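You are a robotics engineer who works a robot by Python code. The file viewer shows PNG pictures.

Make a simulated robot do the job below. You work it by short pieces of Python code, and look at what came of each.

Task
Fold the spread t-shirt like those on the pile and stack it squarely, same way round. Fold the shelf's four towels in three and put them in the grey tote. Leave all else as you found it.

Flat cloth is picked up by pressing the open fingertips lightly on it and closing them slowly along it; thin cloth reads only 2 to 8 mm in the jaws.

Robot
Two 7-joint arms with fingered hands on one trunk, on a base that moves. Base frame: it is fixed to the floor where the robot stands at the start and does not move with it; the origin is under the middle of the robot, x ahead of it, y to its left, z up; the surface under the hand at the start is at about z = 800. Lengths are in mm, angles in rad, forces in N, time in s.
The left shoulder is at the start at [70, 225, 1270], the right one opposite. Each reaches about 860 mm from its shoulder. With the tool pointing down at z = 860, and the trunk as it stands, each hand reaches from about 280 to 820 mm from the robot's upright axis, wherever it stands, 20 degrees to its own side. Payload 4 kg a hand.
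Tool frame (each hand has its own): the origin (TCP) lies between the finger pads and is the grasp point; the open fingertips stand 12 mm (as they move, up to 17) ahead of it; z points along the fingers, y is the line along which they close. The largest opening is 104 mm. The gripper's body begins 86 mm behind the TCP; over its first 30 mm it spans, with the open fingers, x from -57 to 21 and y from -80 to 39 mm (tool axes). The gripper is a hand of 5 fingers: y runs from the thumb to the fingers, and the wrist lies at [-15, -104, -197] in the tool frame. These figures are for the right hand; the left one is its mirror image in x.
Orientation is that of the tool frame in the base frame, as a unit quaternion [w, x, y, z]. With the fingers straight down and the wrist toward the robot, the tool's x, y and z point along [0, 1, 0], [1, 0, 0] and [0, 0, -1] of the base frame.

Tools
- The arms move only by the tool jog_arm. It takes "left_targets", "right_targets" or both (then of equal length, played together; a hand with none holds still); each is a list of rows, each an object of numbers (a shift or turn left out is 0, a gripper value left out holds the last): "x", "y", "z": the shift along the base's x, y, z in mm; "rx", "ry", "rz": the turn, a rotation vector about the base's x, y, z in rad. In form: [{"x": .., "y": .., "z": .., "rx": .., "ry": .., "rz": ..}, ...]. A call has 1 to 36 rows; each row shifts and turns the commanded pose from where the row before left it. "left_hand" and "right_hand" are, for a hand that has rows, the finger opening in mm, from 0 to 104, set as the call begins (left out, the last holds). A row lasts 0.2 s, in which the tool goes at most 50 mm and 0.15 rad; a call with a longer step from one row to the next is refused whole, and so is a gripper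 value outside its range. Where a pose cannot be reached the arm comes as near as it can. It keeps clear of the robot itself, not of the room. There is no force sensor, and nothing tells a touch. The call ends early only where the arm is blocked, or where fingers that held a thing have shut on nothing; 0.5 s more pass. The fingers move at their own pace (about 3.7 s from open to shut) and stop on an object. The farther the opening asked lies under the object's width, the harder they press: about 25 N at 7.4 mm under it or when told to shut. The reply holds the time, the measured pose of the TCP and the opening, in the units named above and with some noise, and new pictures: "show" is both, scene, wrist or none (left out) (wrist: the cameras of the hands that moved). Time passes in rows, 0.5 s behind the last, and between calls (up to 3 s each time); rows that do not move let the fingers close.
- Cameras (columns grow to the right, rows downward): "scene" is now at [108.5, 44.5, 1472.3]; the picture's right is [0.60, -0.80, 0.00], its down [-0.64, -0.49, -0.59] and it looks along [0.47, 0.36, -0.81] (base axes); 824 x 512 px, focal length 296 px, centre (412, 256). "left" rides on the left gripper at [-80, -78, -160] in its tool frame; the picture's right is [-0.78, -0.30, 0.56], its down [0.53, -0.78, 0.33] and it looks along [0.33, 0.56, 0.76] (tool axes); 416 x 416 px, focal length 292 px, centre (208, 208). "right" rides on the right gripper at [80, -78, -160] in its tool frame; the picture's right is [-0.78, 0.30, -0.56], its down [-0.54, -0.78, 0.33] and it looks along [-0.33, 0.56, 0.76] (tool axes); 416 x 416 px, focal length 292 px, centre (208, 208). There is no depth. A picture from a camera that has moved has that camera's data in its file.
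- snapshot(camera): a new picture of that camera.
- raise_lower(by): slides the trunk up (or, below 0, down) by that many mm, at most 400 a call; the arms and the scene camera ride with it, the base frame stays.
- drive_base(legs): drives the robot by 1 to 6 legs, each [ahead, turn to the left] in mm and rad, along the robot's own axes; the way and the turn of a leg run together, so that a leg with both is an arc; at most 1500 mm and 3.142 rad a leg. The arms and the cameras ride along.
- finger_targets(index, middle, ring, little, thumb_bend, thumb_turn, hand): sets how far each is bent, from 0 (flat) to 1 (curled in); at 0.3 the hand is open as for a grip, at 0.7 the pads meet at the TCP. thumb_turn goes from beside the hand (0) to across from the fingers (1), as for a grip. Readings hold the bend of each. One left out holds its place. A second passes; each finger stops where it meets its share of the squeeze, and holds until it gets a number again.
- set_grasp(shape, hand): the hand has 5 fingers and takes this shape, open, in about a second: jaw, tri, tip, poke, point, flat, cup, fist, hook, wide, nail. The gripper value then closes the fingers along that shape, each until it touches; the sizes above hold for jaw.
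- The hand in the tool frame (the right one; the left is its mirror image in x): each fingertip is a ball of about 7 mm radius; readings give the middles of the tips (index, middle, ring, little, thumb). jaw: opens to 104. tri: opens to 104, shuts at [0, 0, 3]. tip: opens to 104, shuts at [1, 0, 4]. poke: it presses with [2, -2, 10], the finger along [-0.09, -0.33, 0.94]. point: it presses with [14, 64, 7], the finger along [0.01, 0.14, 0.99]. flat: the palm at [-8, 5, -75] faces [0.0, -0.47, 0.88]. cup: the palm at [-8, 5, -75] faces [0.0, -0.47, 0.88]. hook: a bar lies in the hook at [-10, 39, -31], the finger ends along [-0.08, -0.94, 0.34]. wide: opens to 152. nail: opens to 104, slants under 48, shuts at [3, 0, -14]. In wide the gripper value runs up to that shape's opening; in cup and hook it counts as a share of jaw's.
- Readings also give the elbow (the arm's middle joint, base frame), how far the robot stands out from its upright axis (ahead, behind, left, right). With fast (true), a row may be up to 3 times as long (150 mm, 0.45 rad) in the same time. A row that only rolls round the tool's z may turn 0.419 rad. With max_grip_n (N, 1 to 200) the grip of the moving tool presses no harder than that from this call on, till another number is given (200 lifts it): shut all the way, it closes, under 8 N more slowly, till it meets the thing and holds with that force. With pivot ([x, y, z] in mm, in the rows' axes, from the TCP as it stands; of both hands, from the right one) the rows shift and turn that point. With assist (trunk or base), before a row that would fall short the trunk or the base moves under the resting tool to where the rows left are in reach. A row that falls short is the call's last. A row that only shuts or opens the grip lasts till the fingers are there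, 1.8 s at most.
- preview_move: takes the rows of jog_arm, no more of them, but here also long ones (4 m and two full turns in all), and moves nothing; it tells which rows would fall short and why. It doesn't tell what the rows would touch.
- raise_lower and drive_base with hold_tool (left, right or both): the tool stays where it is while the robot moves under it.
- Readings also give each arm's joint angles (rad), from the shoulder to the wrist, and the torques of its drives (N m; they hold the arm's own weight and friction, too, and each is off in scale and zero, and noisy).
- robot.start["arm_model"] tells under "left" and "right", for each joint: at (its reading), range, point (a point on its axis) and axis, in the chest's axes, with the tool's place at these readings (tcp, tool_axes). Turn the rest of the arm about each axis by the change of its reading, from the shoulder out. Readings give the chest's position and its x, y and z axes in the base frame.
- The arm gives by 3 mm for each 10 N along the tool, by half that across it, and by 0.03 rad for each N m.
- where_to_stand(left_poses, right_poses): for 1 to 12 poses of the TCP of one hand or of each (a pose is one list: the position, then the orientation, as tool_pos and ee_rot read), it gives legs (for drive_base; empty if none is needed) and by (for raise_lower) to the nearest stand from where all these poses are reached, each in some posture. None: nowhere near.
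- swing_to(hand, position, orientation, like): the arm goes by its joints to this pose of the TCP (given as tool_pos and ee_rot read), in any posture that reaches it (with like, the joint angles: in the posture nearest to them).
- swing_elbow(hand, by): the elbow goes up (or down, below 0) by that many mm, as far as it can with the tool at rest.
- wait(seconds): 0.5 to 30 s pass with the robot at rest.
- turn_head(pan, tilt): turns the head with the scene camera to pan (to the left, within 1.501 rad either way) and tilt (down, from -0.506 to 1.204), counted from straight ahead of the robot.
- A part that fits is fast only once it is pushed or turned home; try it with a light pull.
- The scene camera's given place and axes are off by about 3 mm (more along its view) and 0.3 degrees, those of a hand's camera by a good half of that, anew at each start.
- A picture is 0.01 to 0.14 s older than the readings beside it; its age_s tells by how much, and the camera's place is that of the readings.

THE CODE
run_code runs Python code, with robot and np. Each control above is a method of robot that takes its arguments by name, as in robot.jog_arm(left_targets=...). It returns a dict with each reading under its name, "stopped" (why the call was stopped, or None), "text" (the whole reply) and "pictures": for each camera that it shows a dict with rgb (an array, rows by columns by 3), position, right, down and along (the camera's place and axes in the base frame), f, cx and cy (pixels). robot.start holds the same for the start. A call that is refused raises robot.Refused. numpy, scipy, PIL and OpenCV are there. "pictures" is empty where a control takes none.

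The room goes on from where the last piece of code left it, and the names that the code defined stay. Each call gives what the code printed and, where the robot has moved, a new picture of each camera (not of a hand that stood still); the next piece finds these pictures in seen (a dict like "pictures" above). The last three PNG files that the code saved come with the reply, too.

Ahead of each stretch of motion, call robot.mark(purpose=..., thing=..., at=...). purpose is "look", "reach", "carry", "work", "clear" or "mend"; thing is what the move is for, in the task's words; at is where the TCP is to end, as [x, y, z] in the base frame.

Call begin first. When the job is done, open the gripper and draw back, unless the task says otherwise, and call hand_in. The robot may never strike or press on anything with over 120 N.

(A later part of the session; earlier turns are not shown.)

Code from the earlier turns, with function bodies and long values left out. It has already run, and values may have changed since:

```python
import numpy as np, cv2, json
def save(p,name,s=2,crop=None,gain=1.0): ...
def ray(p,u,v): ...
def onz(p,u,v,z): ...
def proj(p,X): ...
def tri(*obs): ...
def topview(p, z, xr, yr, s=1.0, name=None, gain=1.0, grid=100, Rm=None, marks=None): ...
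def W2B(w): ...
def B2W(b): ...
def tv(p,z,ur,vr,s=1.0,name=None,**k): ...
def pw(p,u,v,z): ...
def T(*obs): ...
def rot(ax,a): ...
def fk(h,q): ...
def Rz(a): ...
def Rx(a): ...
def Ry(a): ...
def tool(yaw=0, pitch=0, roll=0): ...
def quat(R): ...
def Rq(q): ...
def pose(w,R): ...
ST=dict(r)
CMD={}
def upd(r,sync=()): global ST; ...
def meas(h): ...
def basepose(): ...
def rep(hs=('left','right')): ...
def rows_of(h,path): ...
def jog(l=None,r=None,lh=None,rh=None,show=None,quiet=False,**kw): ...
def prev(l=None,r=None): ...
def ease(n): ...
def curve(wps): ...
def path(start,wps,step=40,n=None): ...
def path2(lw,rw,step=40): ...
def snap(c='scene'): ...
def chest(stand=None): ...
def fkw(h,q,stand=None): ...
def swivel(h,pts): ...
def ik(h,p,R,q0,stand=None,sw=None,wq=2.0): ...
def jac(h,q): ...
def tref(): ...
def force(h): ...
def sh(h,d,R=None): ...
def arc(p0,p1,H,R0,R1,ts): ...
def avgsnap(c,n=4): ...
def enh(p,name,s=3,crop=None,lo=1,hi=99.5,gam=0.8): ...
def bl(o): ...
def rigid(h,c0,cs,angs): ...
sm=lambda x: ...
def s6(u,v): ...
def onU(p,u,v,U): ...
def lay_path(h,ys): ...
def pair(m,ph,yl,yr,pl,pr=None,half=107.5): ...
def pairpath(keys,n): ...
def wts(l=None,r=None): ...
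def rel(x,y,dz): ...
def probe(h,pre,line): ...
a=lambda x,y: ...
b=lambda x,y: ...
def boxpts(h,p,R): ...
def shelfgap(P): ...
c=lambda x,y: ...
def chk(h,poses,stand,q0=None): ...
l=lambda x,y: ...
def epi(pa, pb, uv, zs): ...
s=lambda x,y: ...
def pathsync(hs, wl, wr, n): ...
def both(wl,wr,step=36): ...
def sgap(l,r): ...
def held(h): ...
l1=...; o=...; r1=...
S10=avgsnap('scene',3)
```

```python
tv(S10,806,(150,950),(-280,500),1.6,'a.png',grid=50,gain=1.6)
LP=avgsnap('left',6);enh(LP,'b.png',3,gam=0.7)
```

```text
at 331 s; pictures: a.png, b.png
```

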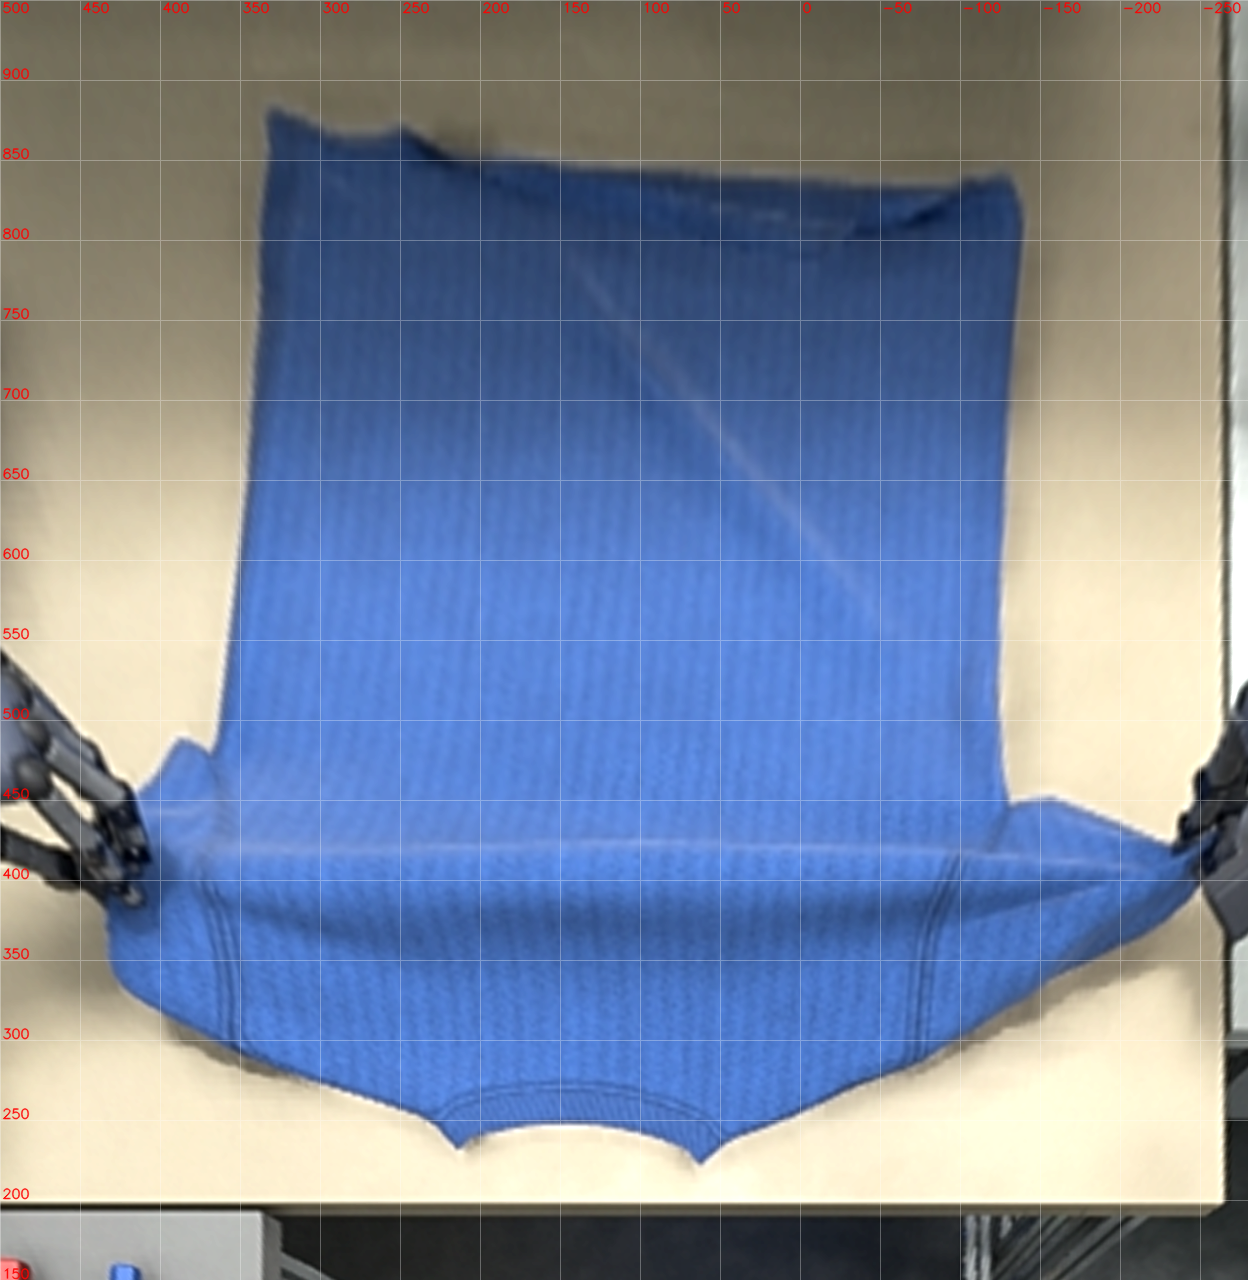

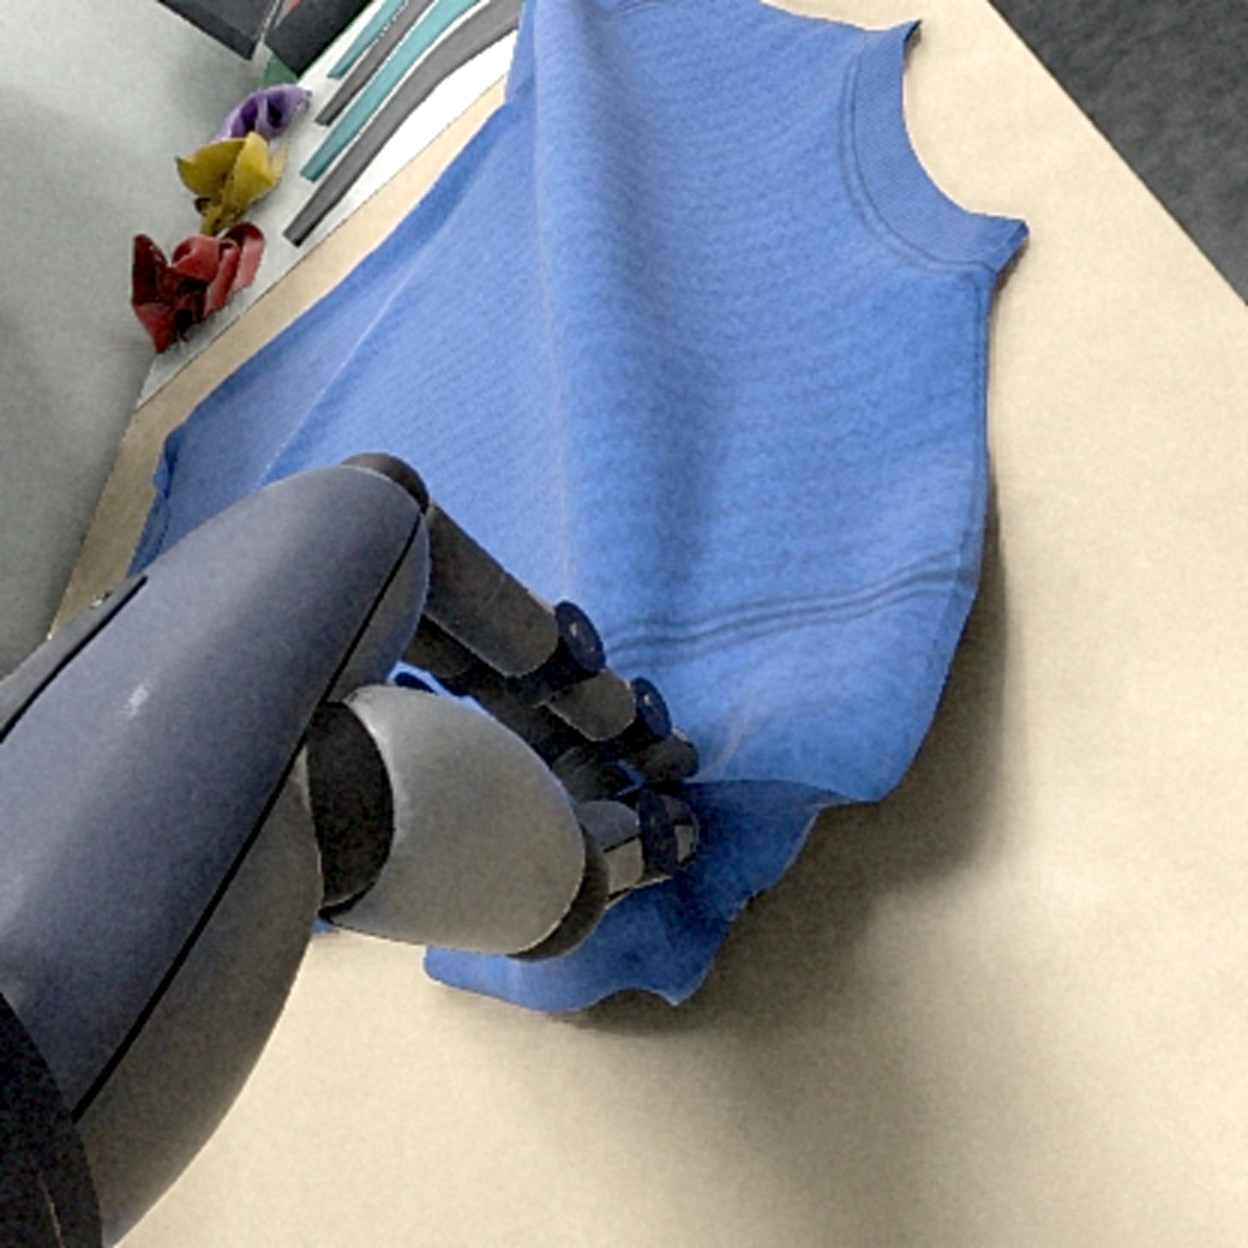

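```python
robot.mark(purpose='work',thing='t-shirt sides',at=list(W2B([334,160,828])))
l1,r1=both([(np.array([332,385,836.]),tool(-1.4,0.1))],[(np.array([335,-222,826.]),tool(.25,0.1))],16)
o=jog(l1,r1,quiet=True)
S10=snap('scene');tv(S10,806,(130,950),(-280,500),1.3,'a.png',grid=50,gain=1.6)
lw=[(np.array([333,335,884.]),tool(-1.35,.15)),(np.array([336,269,912.]),tool(-1.3,.15)),(np.array([341,205,880.]),tool(-1.25,.15)),(np.array([344,160,830.]),tool(-1.2,.1))]
rw=[(np.array([338,-175,895.]),tool(.3,.15)),(np.array([342,-115,955.]),tool(.4,.2)),(np.array([345,-60,988.]),tool(.5,.25)),(np.array([348,-15,998.]),tool(.6,.3))]
l1,r1=both(lw,rw,26)
o=prev(l1,r1)
```

```text
every row is in reach
left fingertips at the last pose, as now bent (base frame): [[254.0, 274.0, 825.0], [268.0, 286.0, 825.0], [276.0, 301.0, 829.0], [287.0, 311.0, 842.0], [250.0, 289.0, 826.0]]
right fingertips at the last pose, as now bent (base frame): [[325.0, 133.0, 995.0], [339.0, 118.0, 994.0], [351.0, 106.0, 997.0], [362.0, 96.0, 1009.0], [326.0, 118.0, 993.0]]
at 333 s; pictures: scene, right, left, a.png
```

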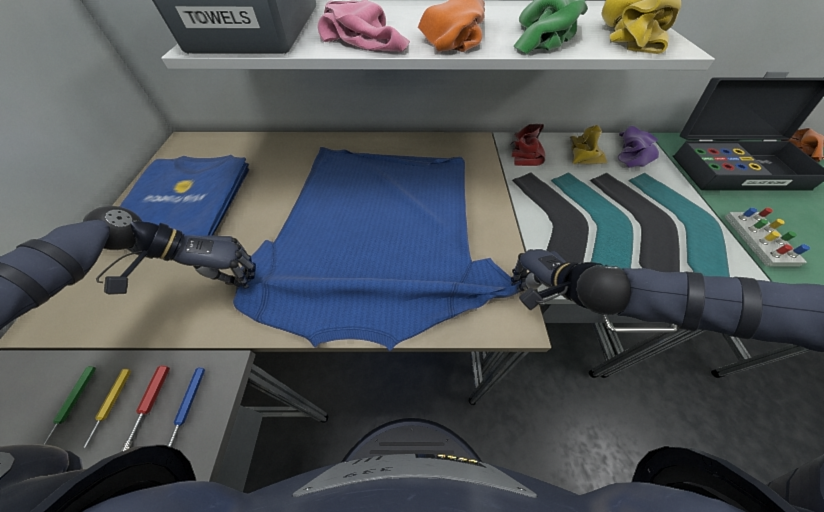

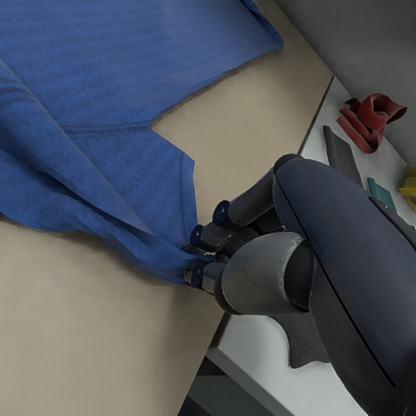

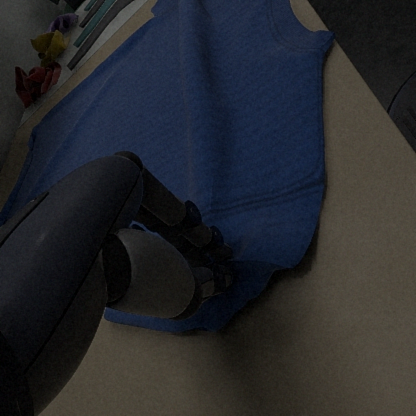

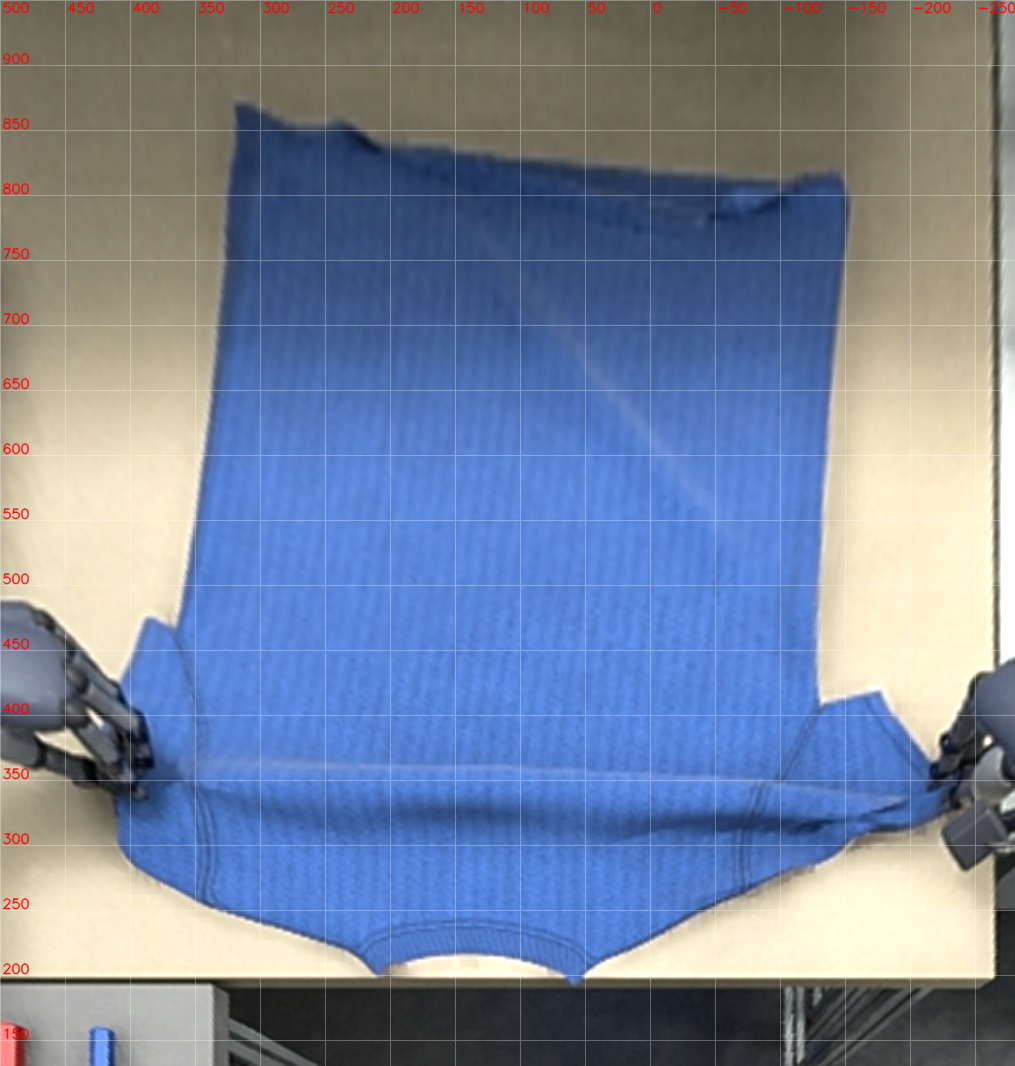

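```python
lw=[(np.array([340,335,884.]),tool(-1.35,.15)),(np.array([344,267,912.]),tool(-1.3,.15)),(np.array([344,203,880.]),tool(-1.25,.15)),(np.array([342,158,830.]),tool(-1.2,.1))]
rw=[(np.array([348,-178,895.]),tool(.3,.15)),(np.array([360,-120,955.]),tool(.4,.2)),(np.array([368,-65,986.]),tool(.5,.25)),(np.array([372,-22,996.]),tool(.6,.3))]
l1,r1=both(lw,rw,24)
o=jog(l1,r1)
S10=avgsnap('scene',3);enh(S10,'c.png',4,crop=(230,120,560,380),gam=0.7)
```

```text
t 336.4 stop None base [-117.93   14.23    0.  ] chest z 1195.2
  left [343.1 158.  829.6] err [ 1.1  0.  -0.4] [ 0.003 -0.003 -0.   ] w 0.0 elb [  97.  500. 1053.] q [ 0.76  0.96 -1.12  1.9   1.4  -0.79 -0.49] tq [9.8 5.7 6.  3.5 0.3 0.8 0.1]
  right [373.  -21.4 994.9] err [ 1.   0.6 -1.1] [-0.001  0.005 -0.006] w 0.0 elb [ 201. -427. 1192.] q [ 1.57  0.77 -1.72  2.24  0.61 -0.95  1.22] tq [10.4  0.2  7.8  0.7 -0.7  0.5 -0. ]
at 337 s; pictures: scene, right, left, c.png
```

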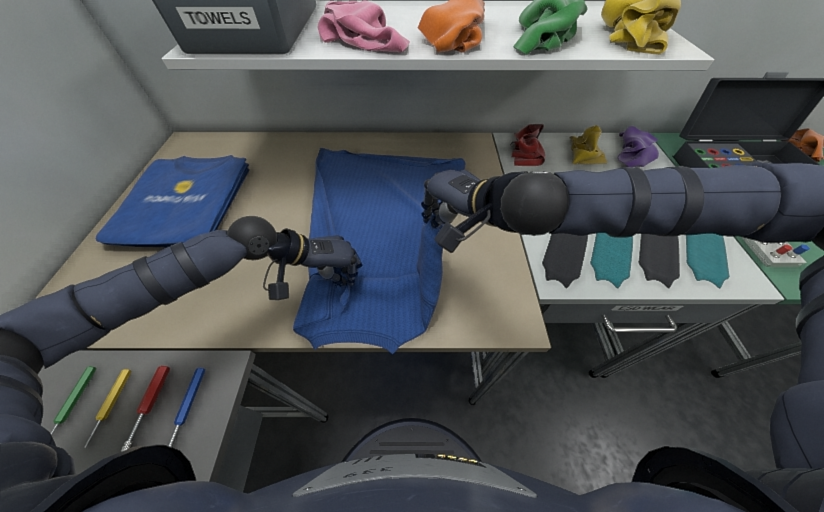

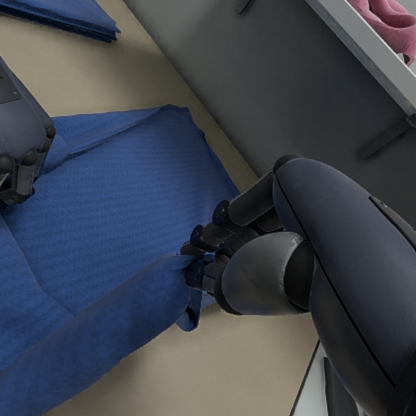

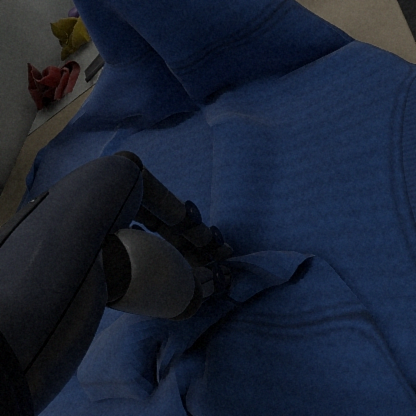

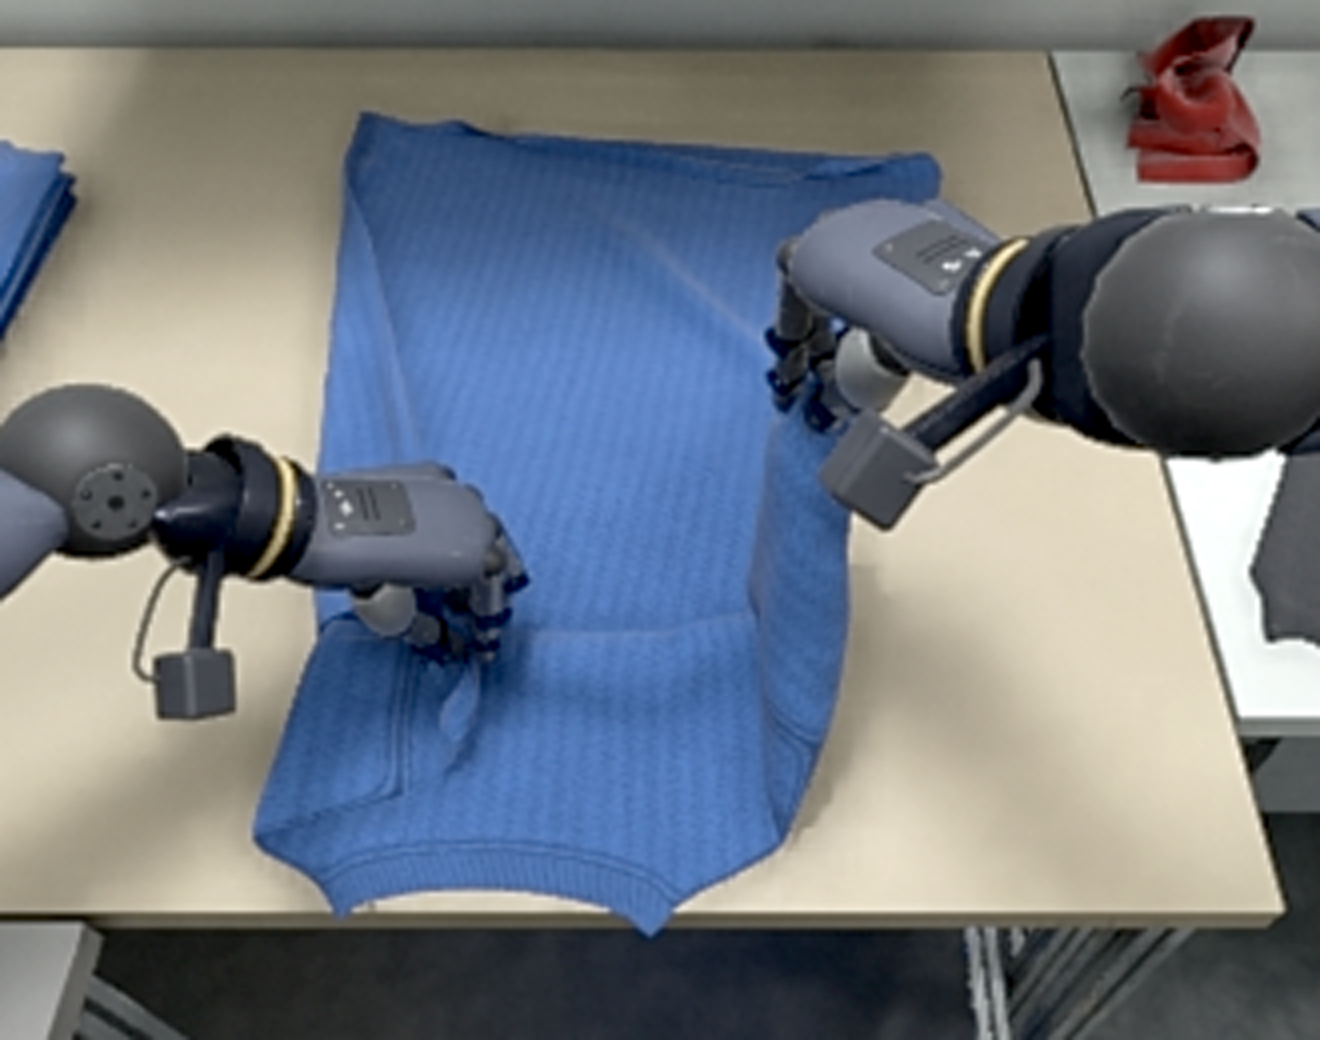

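```python
tv(S10,810,(150,900),(-200,400),1.6,'a.png',grid=50,gain=1.6)
LP=avgsnap('left',6);enh(LP,'b.png',3,gam=0.7)
```

```text
at 337 s; pictures: a.png, b.png
```

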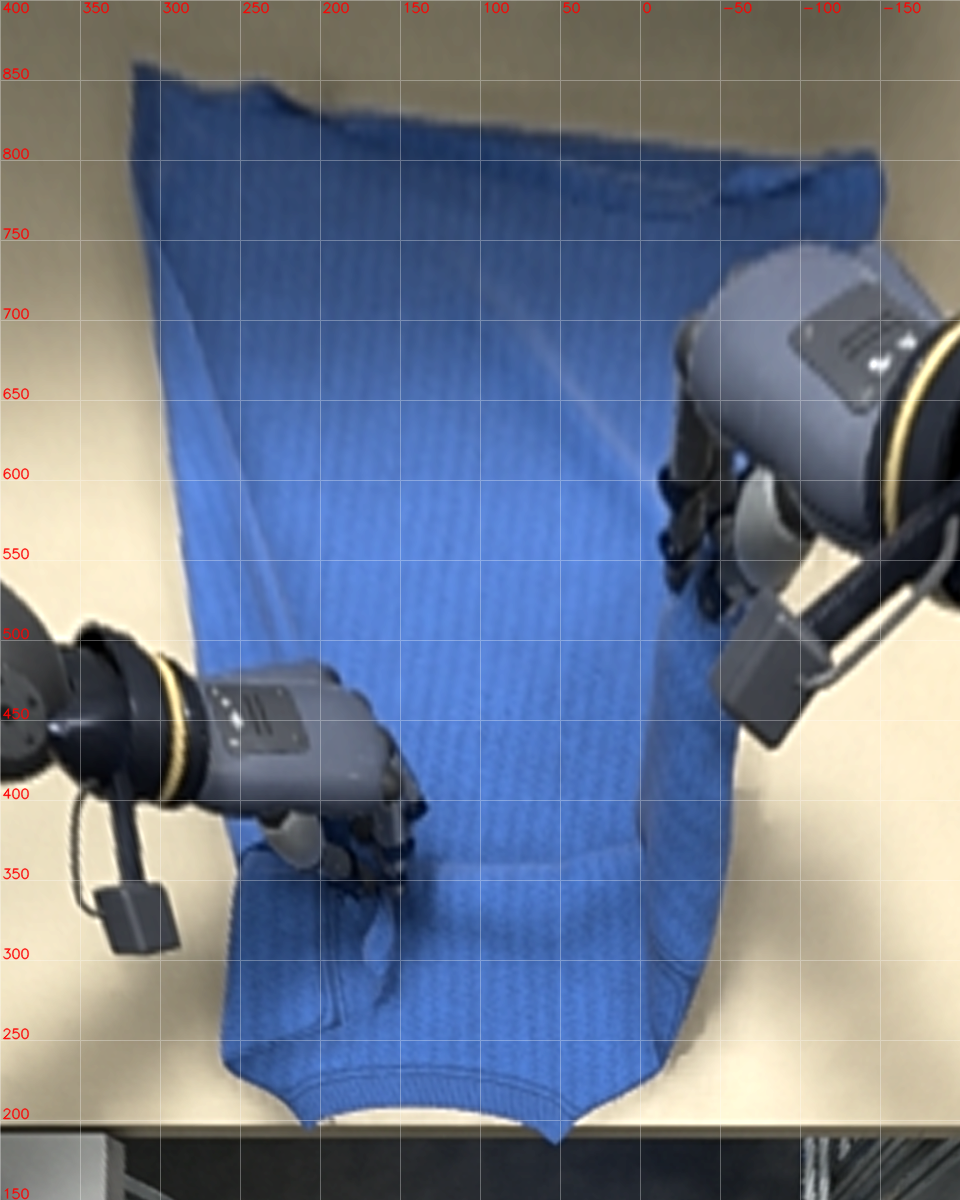

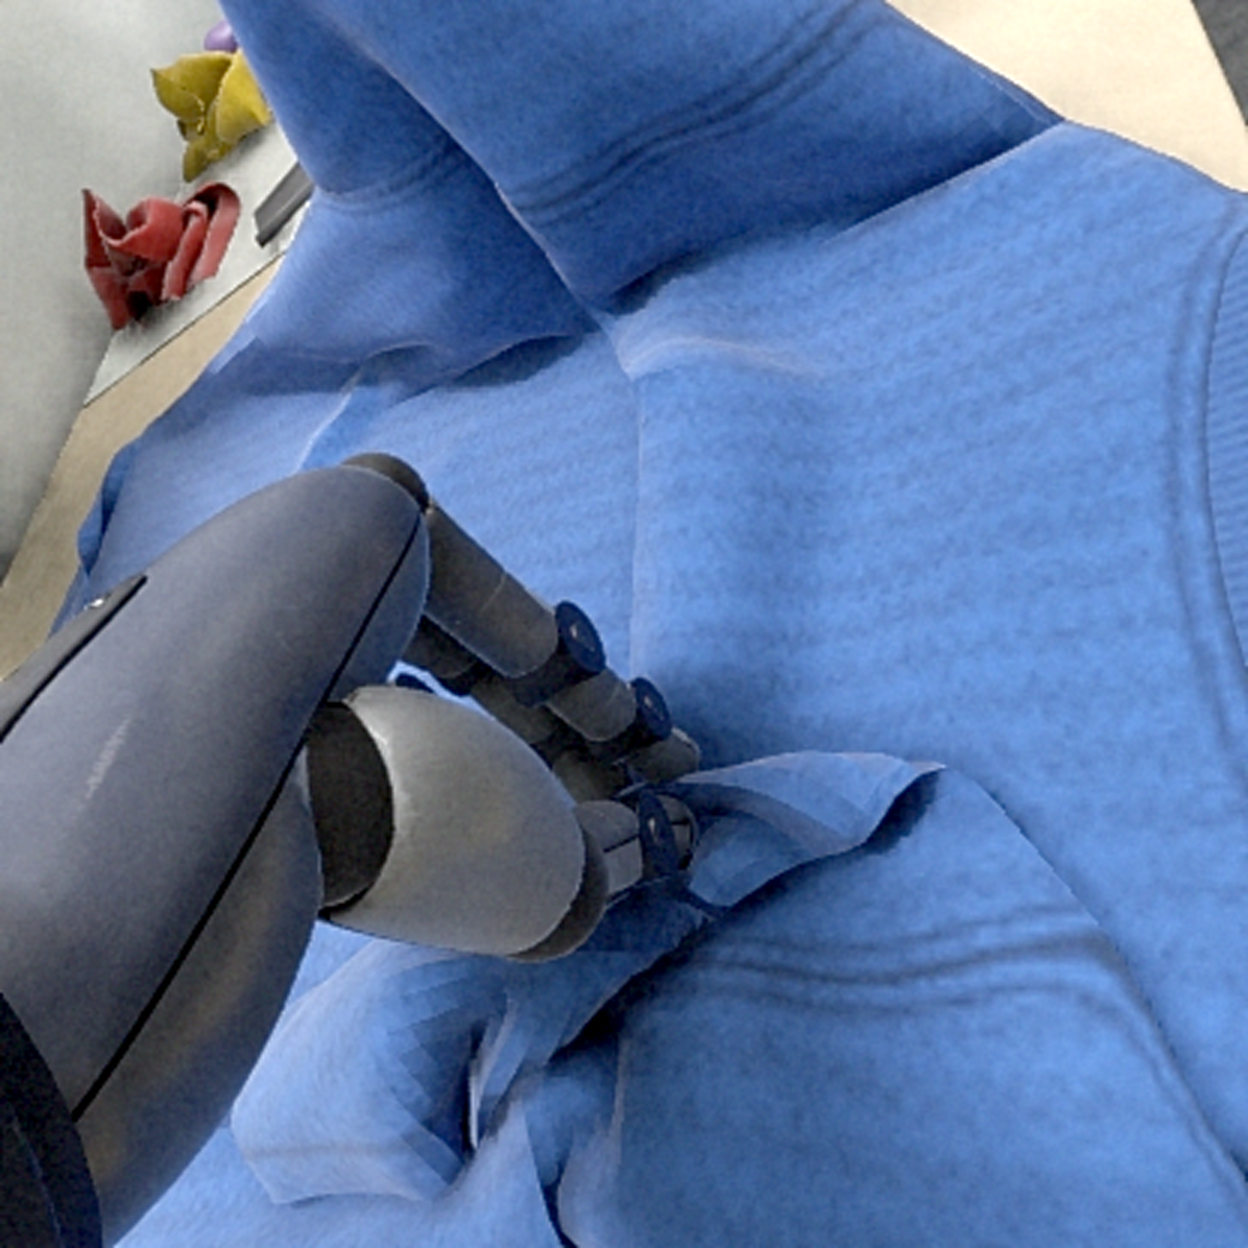

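```python
robot.mark(purpose='work',thing='t-shirt sides',at=list(W2B([380,195,834])))
o=jog([sh('left',[0,0,2]),sh('left',[0,0,5])],None,lh=32,quiet=True)
print(ST['left_grip_width'])
lw=[(np.array([345,165,885.]),tool(-1.2,.1)),(np.array([380,300,925.]),tool(-.8,.1)),(np.array([450,385,915.]),tool(-.3,.1)),(np.array([520,400,900.]),tool(0,.05))]
rw=[(np.array([372,-12,996.]),tool(.6,.3)),(np.array([376,55,965.]),tool(.7,.25)),(np.array([379,135,900.]),tool(.85,.2)),(np.array([380,194,836.]),tool(.9,.15))]
l1,r1=both(lw,rw,32)
o=prev(l1,r1)
if 'every row' in o['text'] and ST['left_grip_width']>20:
    o=jog(l1,r1,lh=36)
    S10=avgsnap('scene',3);enh(S10,'c.png',4,crop=(230,120,560,380),gam=0.7)
    tv(S10,810,(150,900),(-200,400),1.6,'a.png',grid=50,gain=1.6)
```

```text
31.7
every row is in reach
left fingertips at the last pose, as now bent (base frame): [[349.0, 575.0, 897.0], [342.0, 591.0, 897.0], [335.0, 605.0, 900.0], [330.0, 620.0, 913.0], [302.0, 562.0, 895.0]]
right fingertips at the last pose, as now bent (base frame): [[270.0, 336.0, 831.0], [288.0, 327.0, 832.0], [302.0, 319.0, 835.0], [316.0, 314.0, 847.0], [275.0, 322.0, 831.0]]
t 342.4 stop None base [-117.93   14.23    0.  ] chest z 1195.7
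  left [521.  399.8 899.2] err [ 1.  -0.2 -0.8] [-0.004  0.002  0.002] w 35.0 elb [ 111.  511. 1095.] q [ 0.95  1.01 -0.99  1.48  0.96 -0.94  0.47] tq [13.   6.8  7.2  1.9 -0.2  0.8 -0. ]
  right [380.5 194.2 835.3] err [ 0.5  0.2 -0.7] [ 0.003  0.001 -0.002] w 0.0 elb [ 270. -212. 1110.] q [ 1.33  0.07 -1.84  1.5   0.65 -0.69  1.01] tq [11.4 -1.5  7.9  1.2 -0.4  0.6 -0. ]
at 342 s; pictures: scene, right, left, c.png, a.png
```

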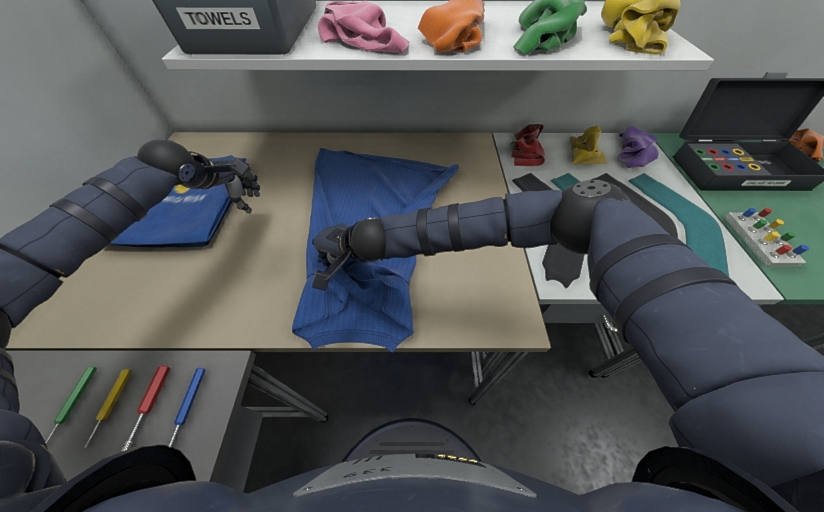

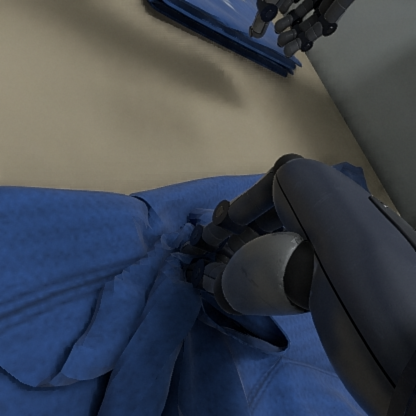

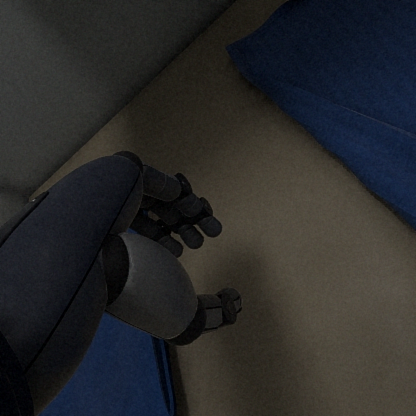

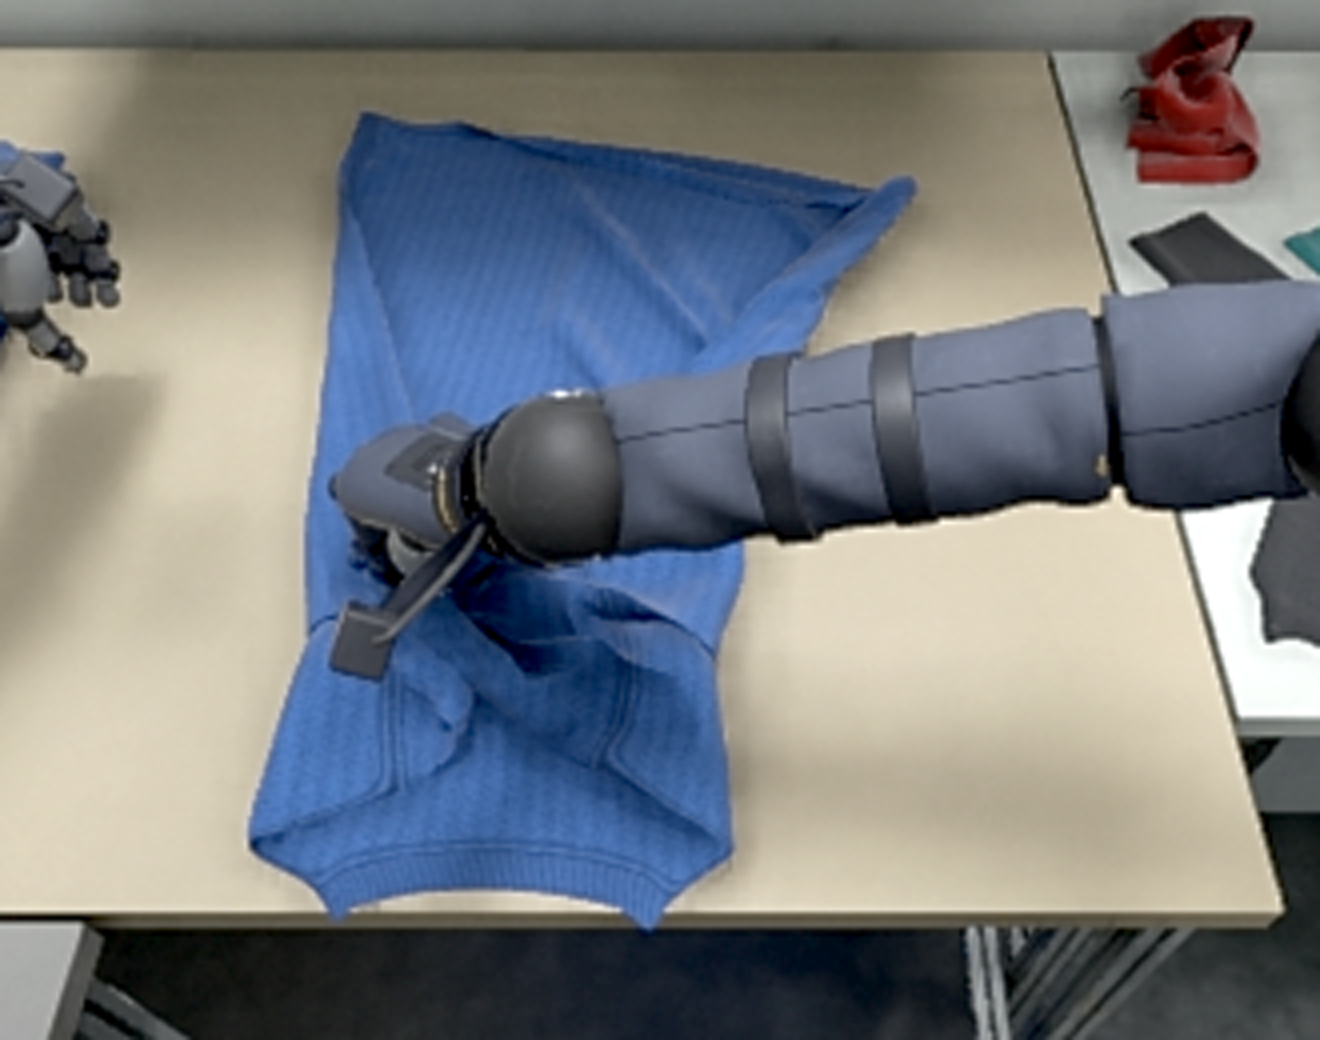

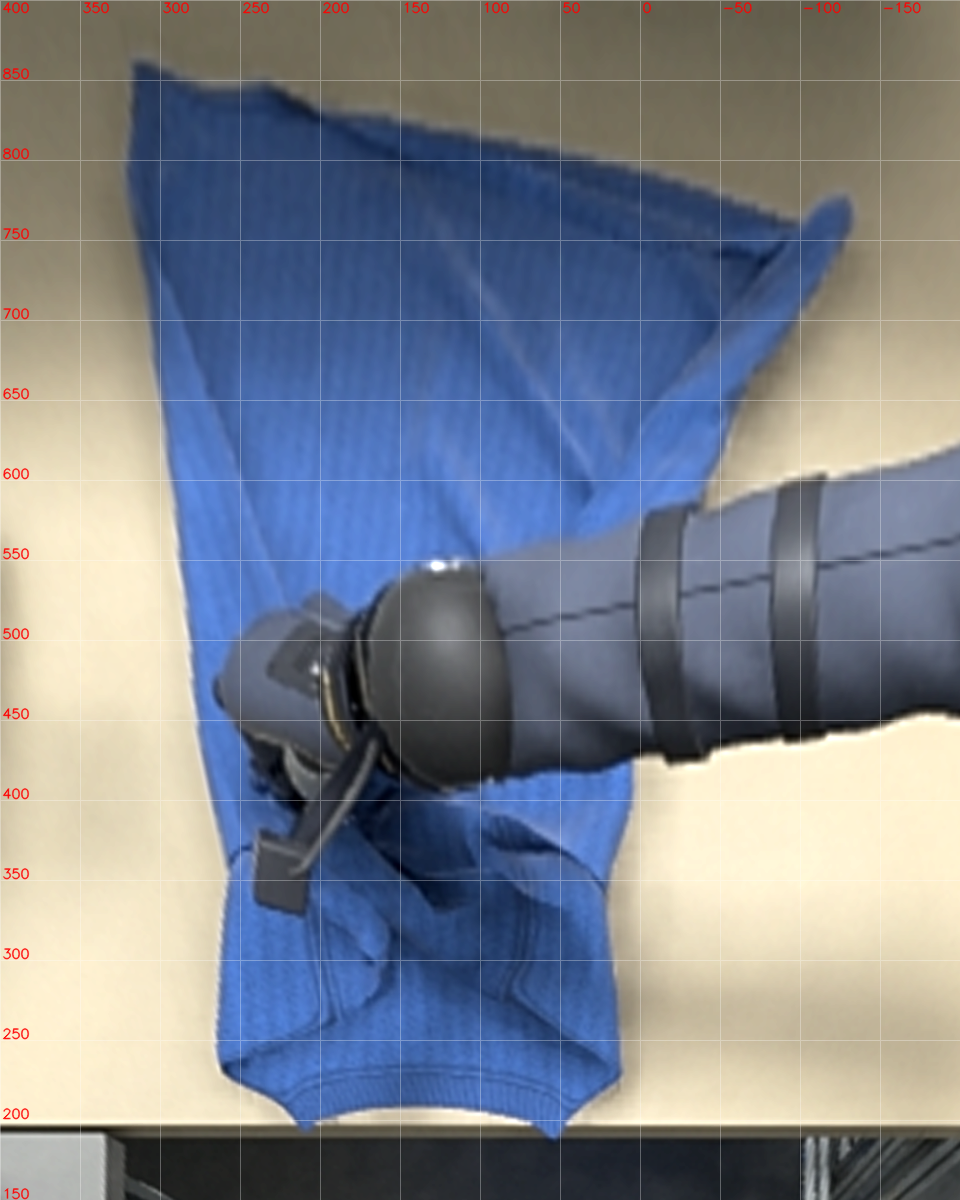

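```python
robot.mark(purpose='mend',thing='t-shirt',at=list(W2B([236,118,811])))
lw=[(np.array([470,370,905.]),tool(-.3,.05)),(np.array([370,290,905.]),tool(-.6,0.03)),(np.array([300,170,880.]),tool(-.85,0)),(np.array([282,118,835.]),tool(-.9,0))]
rw=[(np.array([378,120,915.]),tool(.8,.2)),(np.array([372,20,978.]),tool(.65,.28)),(np.array([366,-35,990.]),tool(.55,.3)),(np.array([364,-45,988.]),tool(.55,.3))]
l1,r1=both(lw,rw,36)
l2=[(np.array([282,118,820.]),tool(-.9,0)),(np.array([282,118,811.5]),tool(-.9,0)),(np.array([282,118,811.5]),tool(-.9,0))]
l2+=path(l2[-1],[(np.array([236,120,811.5]),tool(-.9,0))],n=5)
r2=[r1[-1]]*3+path(r1[-1],[(np.array([345,-45,988.]),tool(.55,.3))],n=5)
o=prev(l1+l2,r1+r2)
if 'every row' in o['text']:
    o=jog(l1,r1,lh=0)
    S10=avgsnap('scene',3);enh(S10,'c.png',4,crop=(230,120,560,380),gam=0.7)
```

```text
every row is in reach
left fingertips at the last pose, as now bent (base frame): [[191.0, 186.0, 807.0], [199.0, 201.0, 807.0], [206.0, 215.0, 810.0], [216.0, 228.0, 823.0], [149.0, 216.0, 808.0]]
right fingertips at the last pose, as now bent (base frame): [[334.0, 104.0, 984.0], [348.0, 89.0, 984.0], [358.0, 77.0, 987.0], [369.0, 66.0, 999.0], [334.0, 89.0, 983.0]]
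t 345.9 stop None base [-117.93   14.23    0.  ] chest z 1196.4
  left [283.1 118.1 833.9] err [ 1.1  0.1 -1.1] [0.006 0.003 0.002] w 0.0 elb [  97.  489. 1036.] q [ 0.71  0.91 -1.19  2.2   0.77 -0.98  0.34] tq [ 9.   4.7  5.4  4.4 -0.2  0.7 -0. ]
  right [365.  -44.5 986.7] err [ 1.   0.5 -1.3] [-0.002  0.001 -0.001] w 0.0 elb [ 186. -443. 1185.] q [ 1.54  0.84 -1.73  2.29  0.54 -0.98  1.25] tq [ 9.9  0.1  7.4  0.4 -0.6  0.5 -0.1]
at 346 s; pictures: scene, right, left, c.png
```

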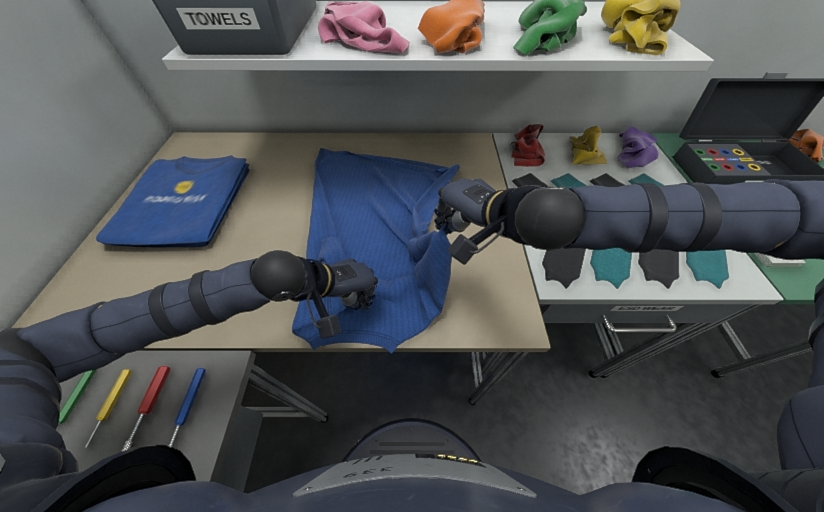

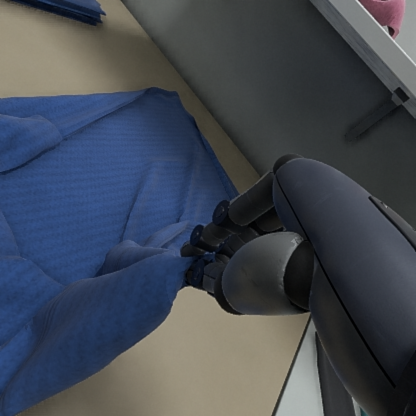

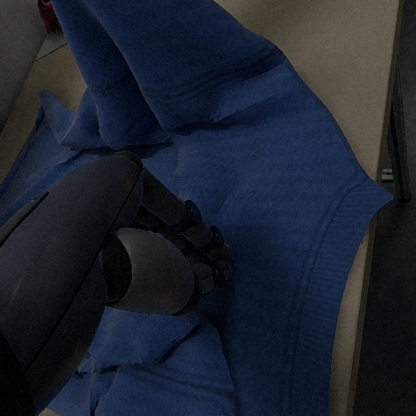

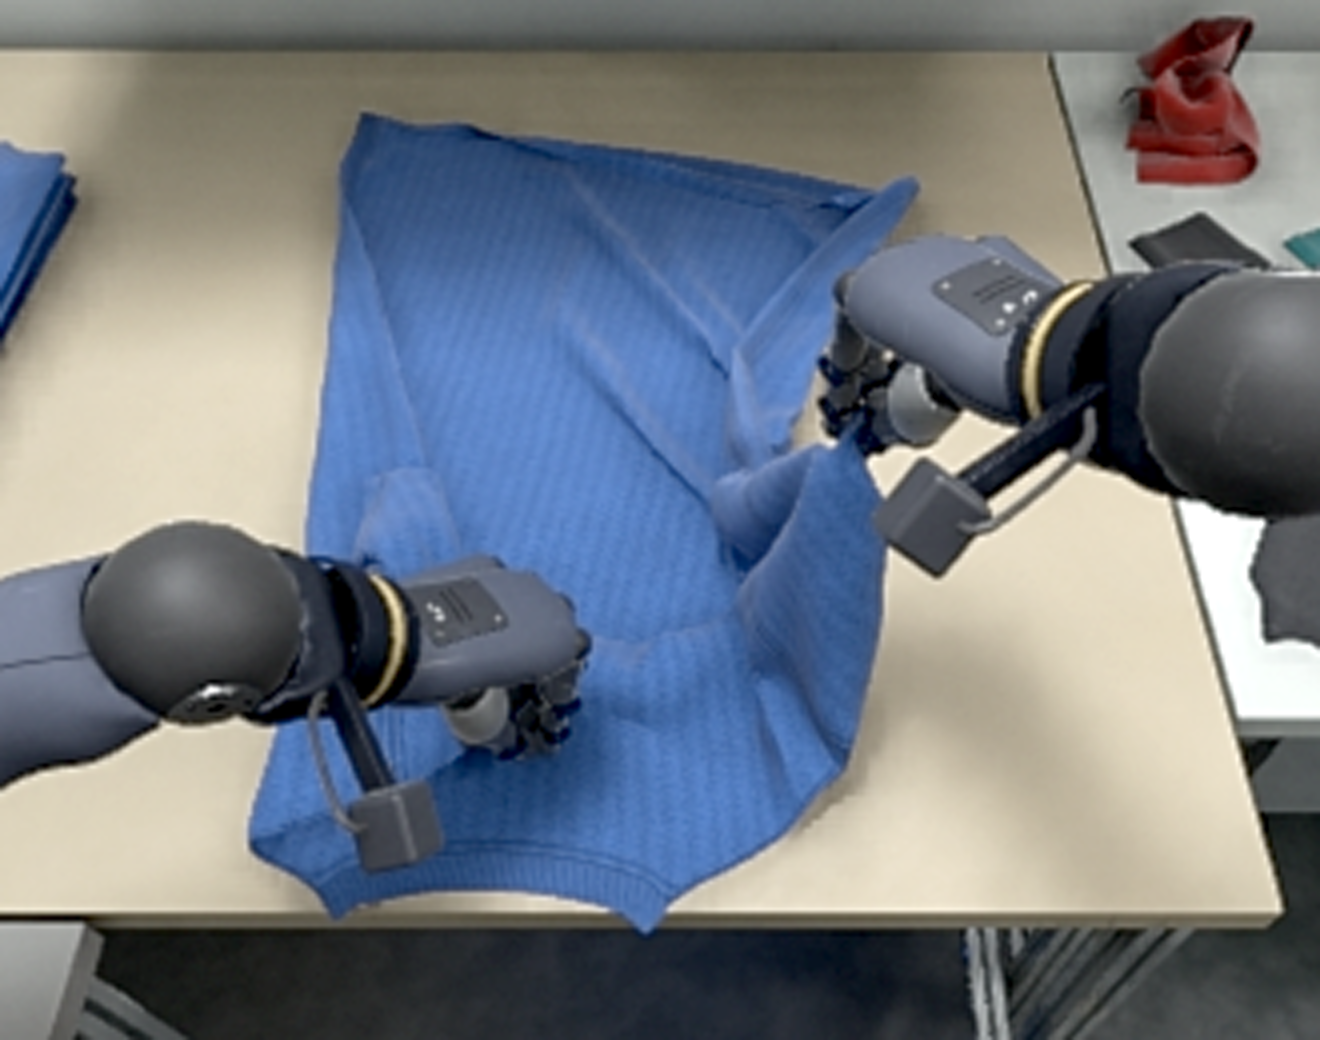

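```python
o=jog(l2,r2)
r3=path('right',[(np.array([335,-120,950.]),tool(.45,.25)),(np.array([325,-205,870.]),tool(.3,.15))],step=30)
o=jog(None,r3)
S10=avgsnap('scene',3);enh(S10,'c.png',4,crop=(230,120,560,380),gam=0.7)
tv(S10,808,(120,900),(-260,400),1.5,'a.png',grid=50,gain=1.6)
```

```text
t 348.3 stop None base [-117.93   14.23    0.  ] chest z 1196.4
  left [238.7 119.7 813.4] err [ 2.7 -0.3  1.9] [ 0.001 -0.004  0.002] w 0.0 elb [  69.  498. 1027.] q [ 0.58  0.95 -1.21  2.29  0.6  -0.96  0.42] tq [5.4 5.4 2.7 3.7 0.1 0.1 0. ]
  right [345.4 -44.9 986.8] err [ 0.4  0.1 -1.2] [-0.002 -0.002 -0.002] w 0.0 elb [ 182. -446. 1182.] q [ 1.52  0.86 -1.72  2.36  0.51 -1.02  1.28] tq [ 9.6  0.6  7.5  1.  -0.7  0.2 -0. ]
t 350.6 stop None base [-117.93   14.23    0.  ] chest z 1196.0
  right [ 325.1 -204.7  868.3] err [ 0.1  0.3 -1.7] [ 0.001  0.004 -0.002] w 0.0 elb [  69. -516. 1157.] q [ 1.3   1.24 -1.86  2.31  0.31 -0.84  1.29] tq [ 7.4  1.8  6.6  1.4 -0.5  0.1 -0.1]
at 351 s; pictures: scene, right, left, c.png, a.png
```

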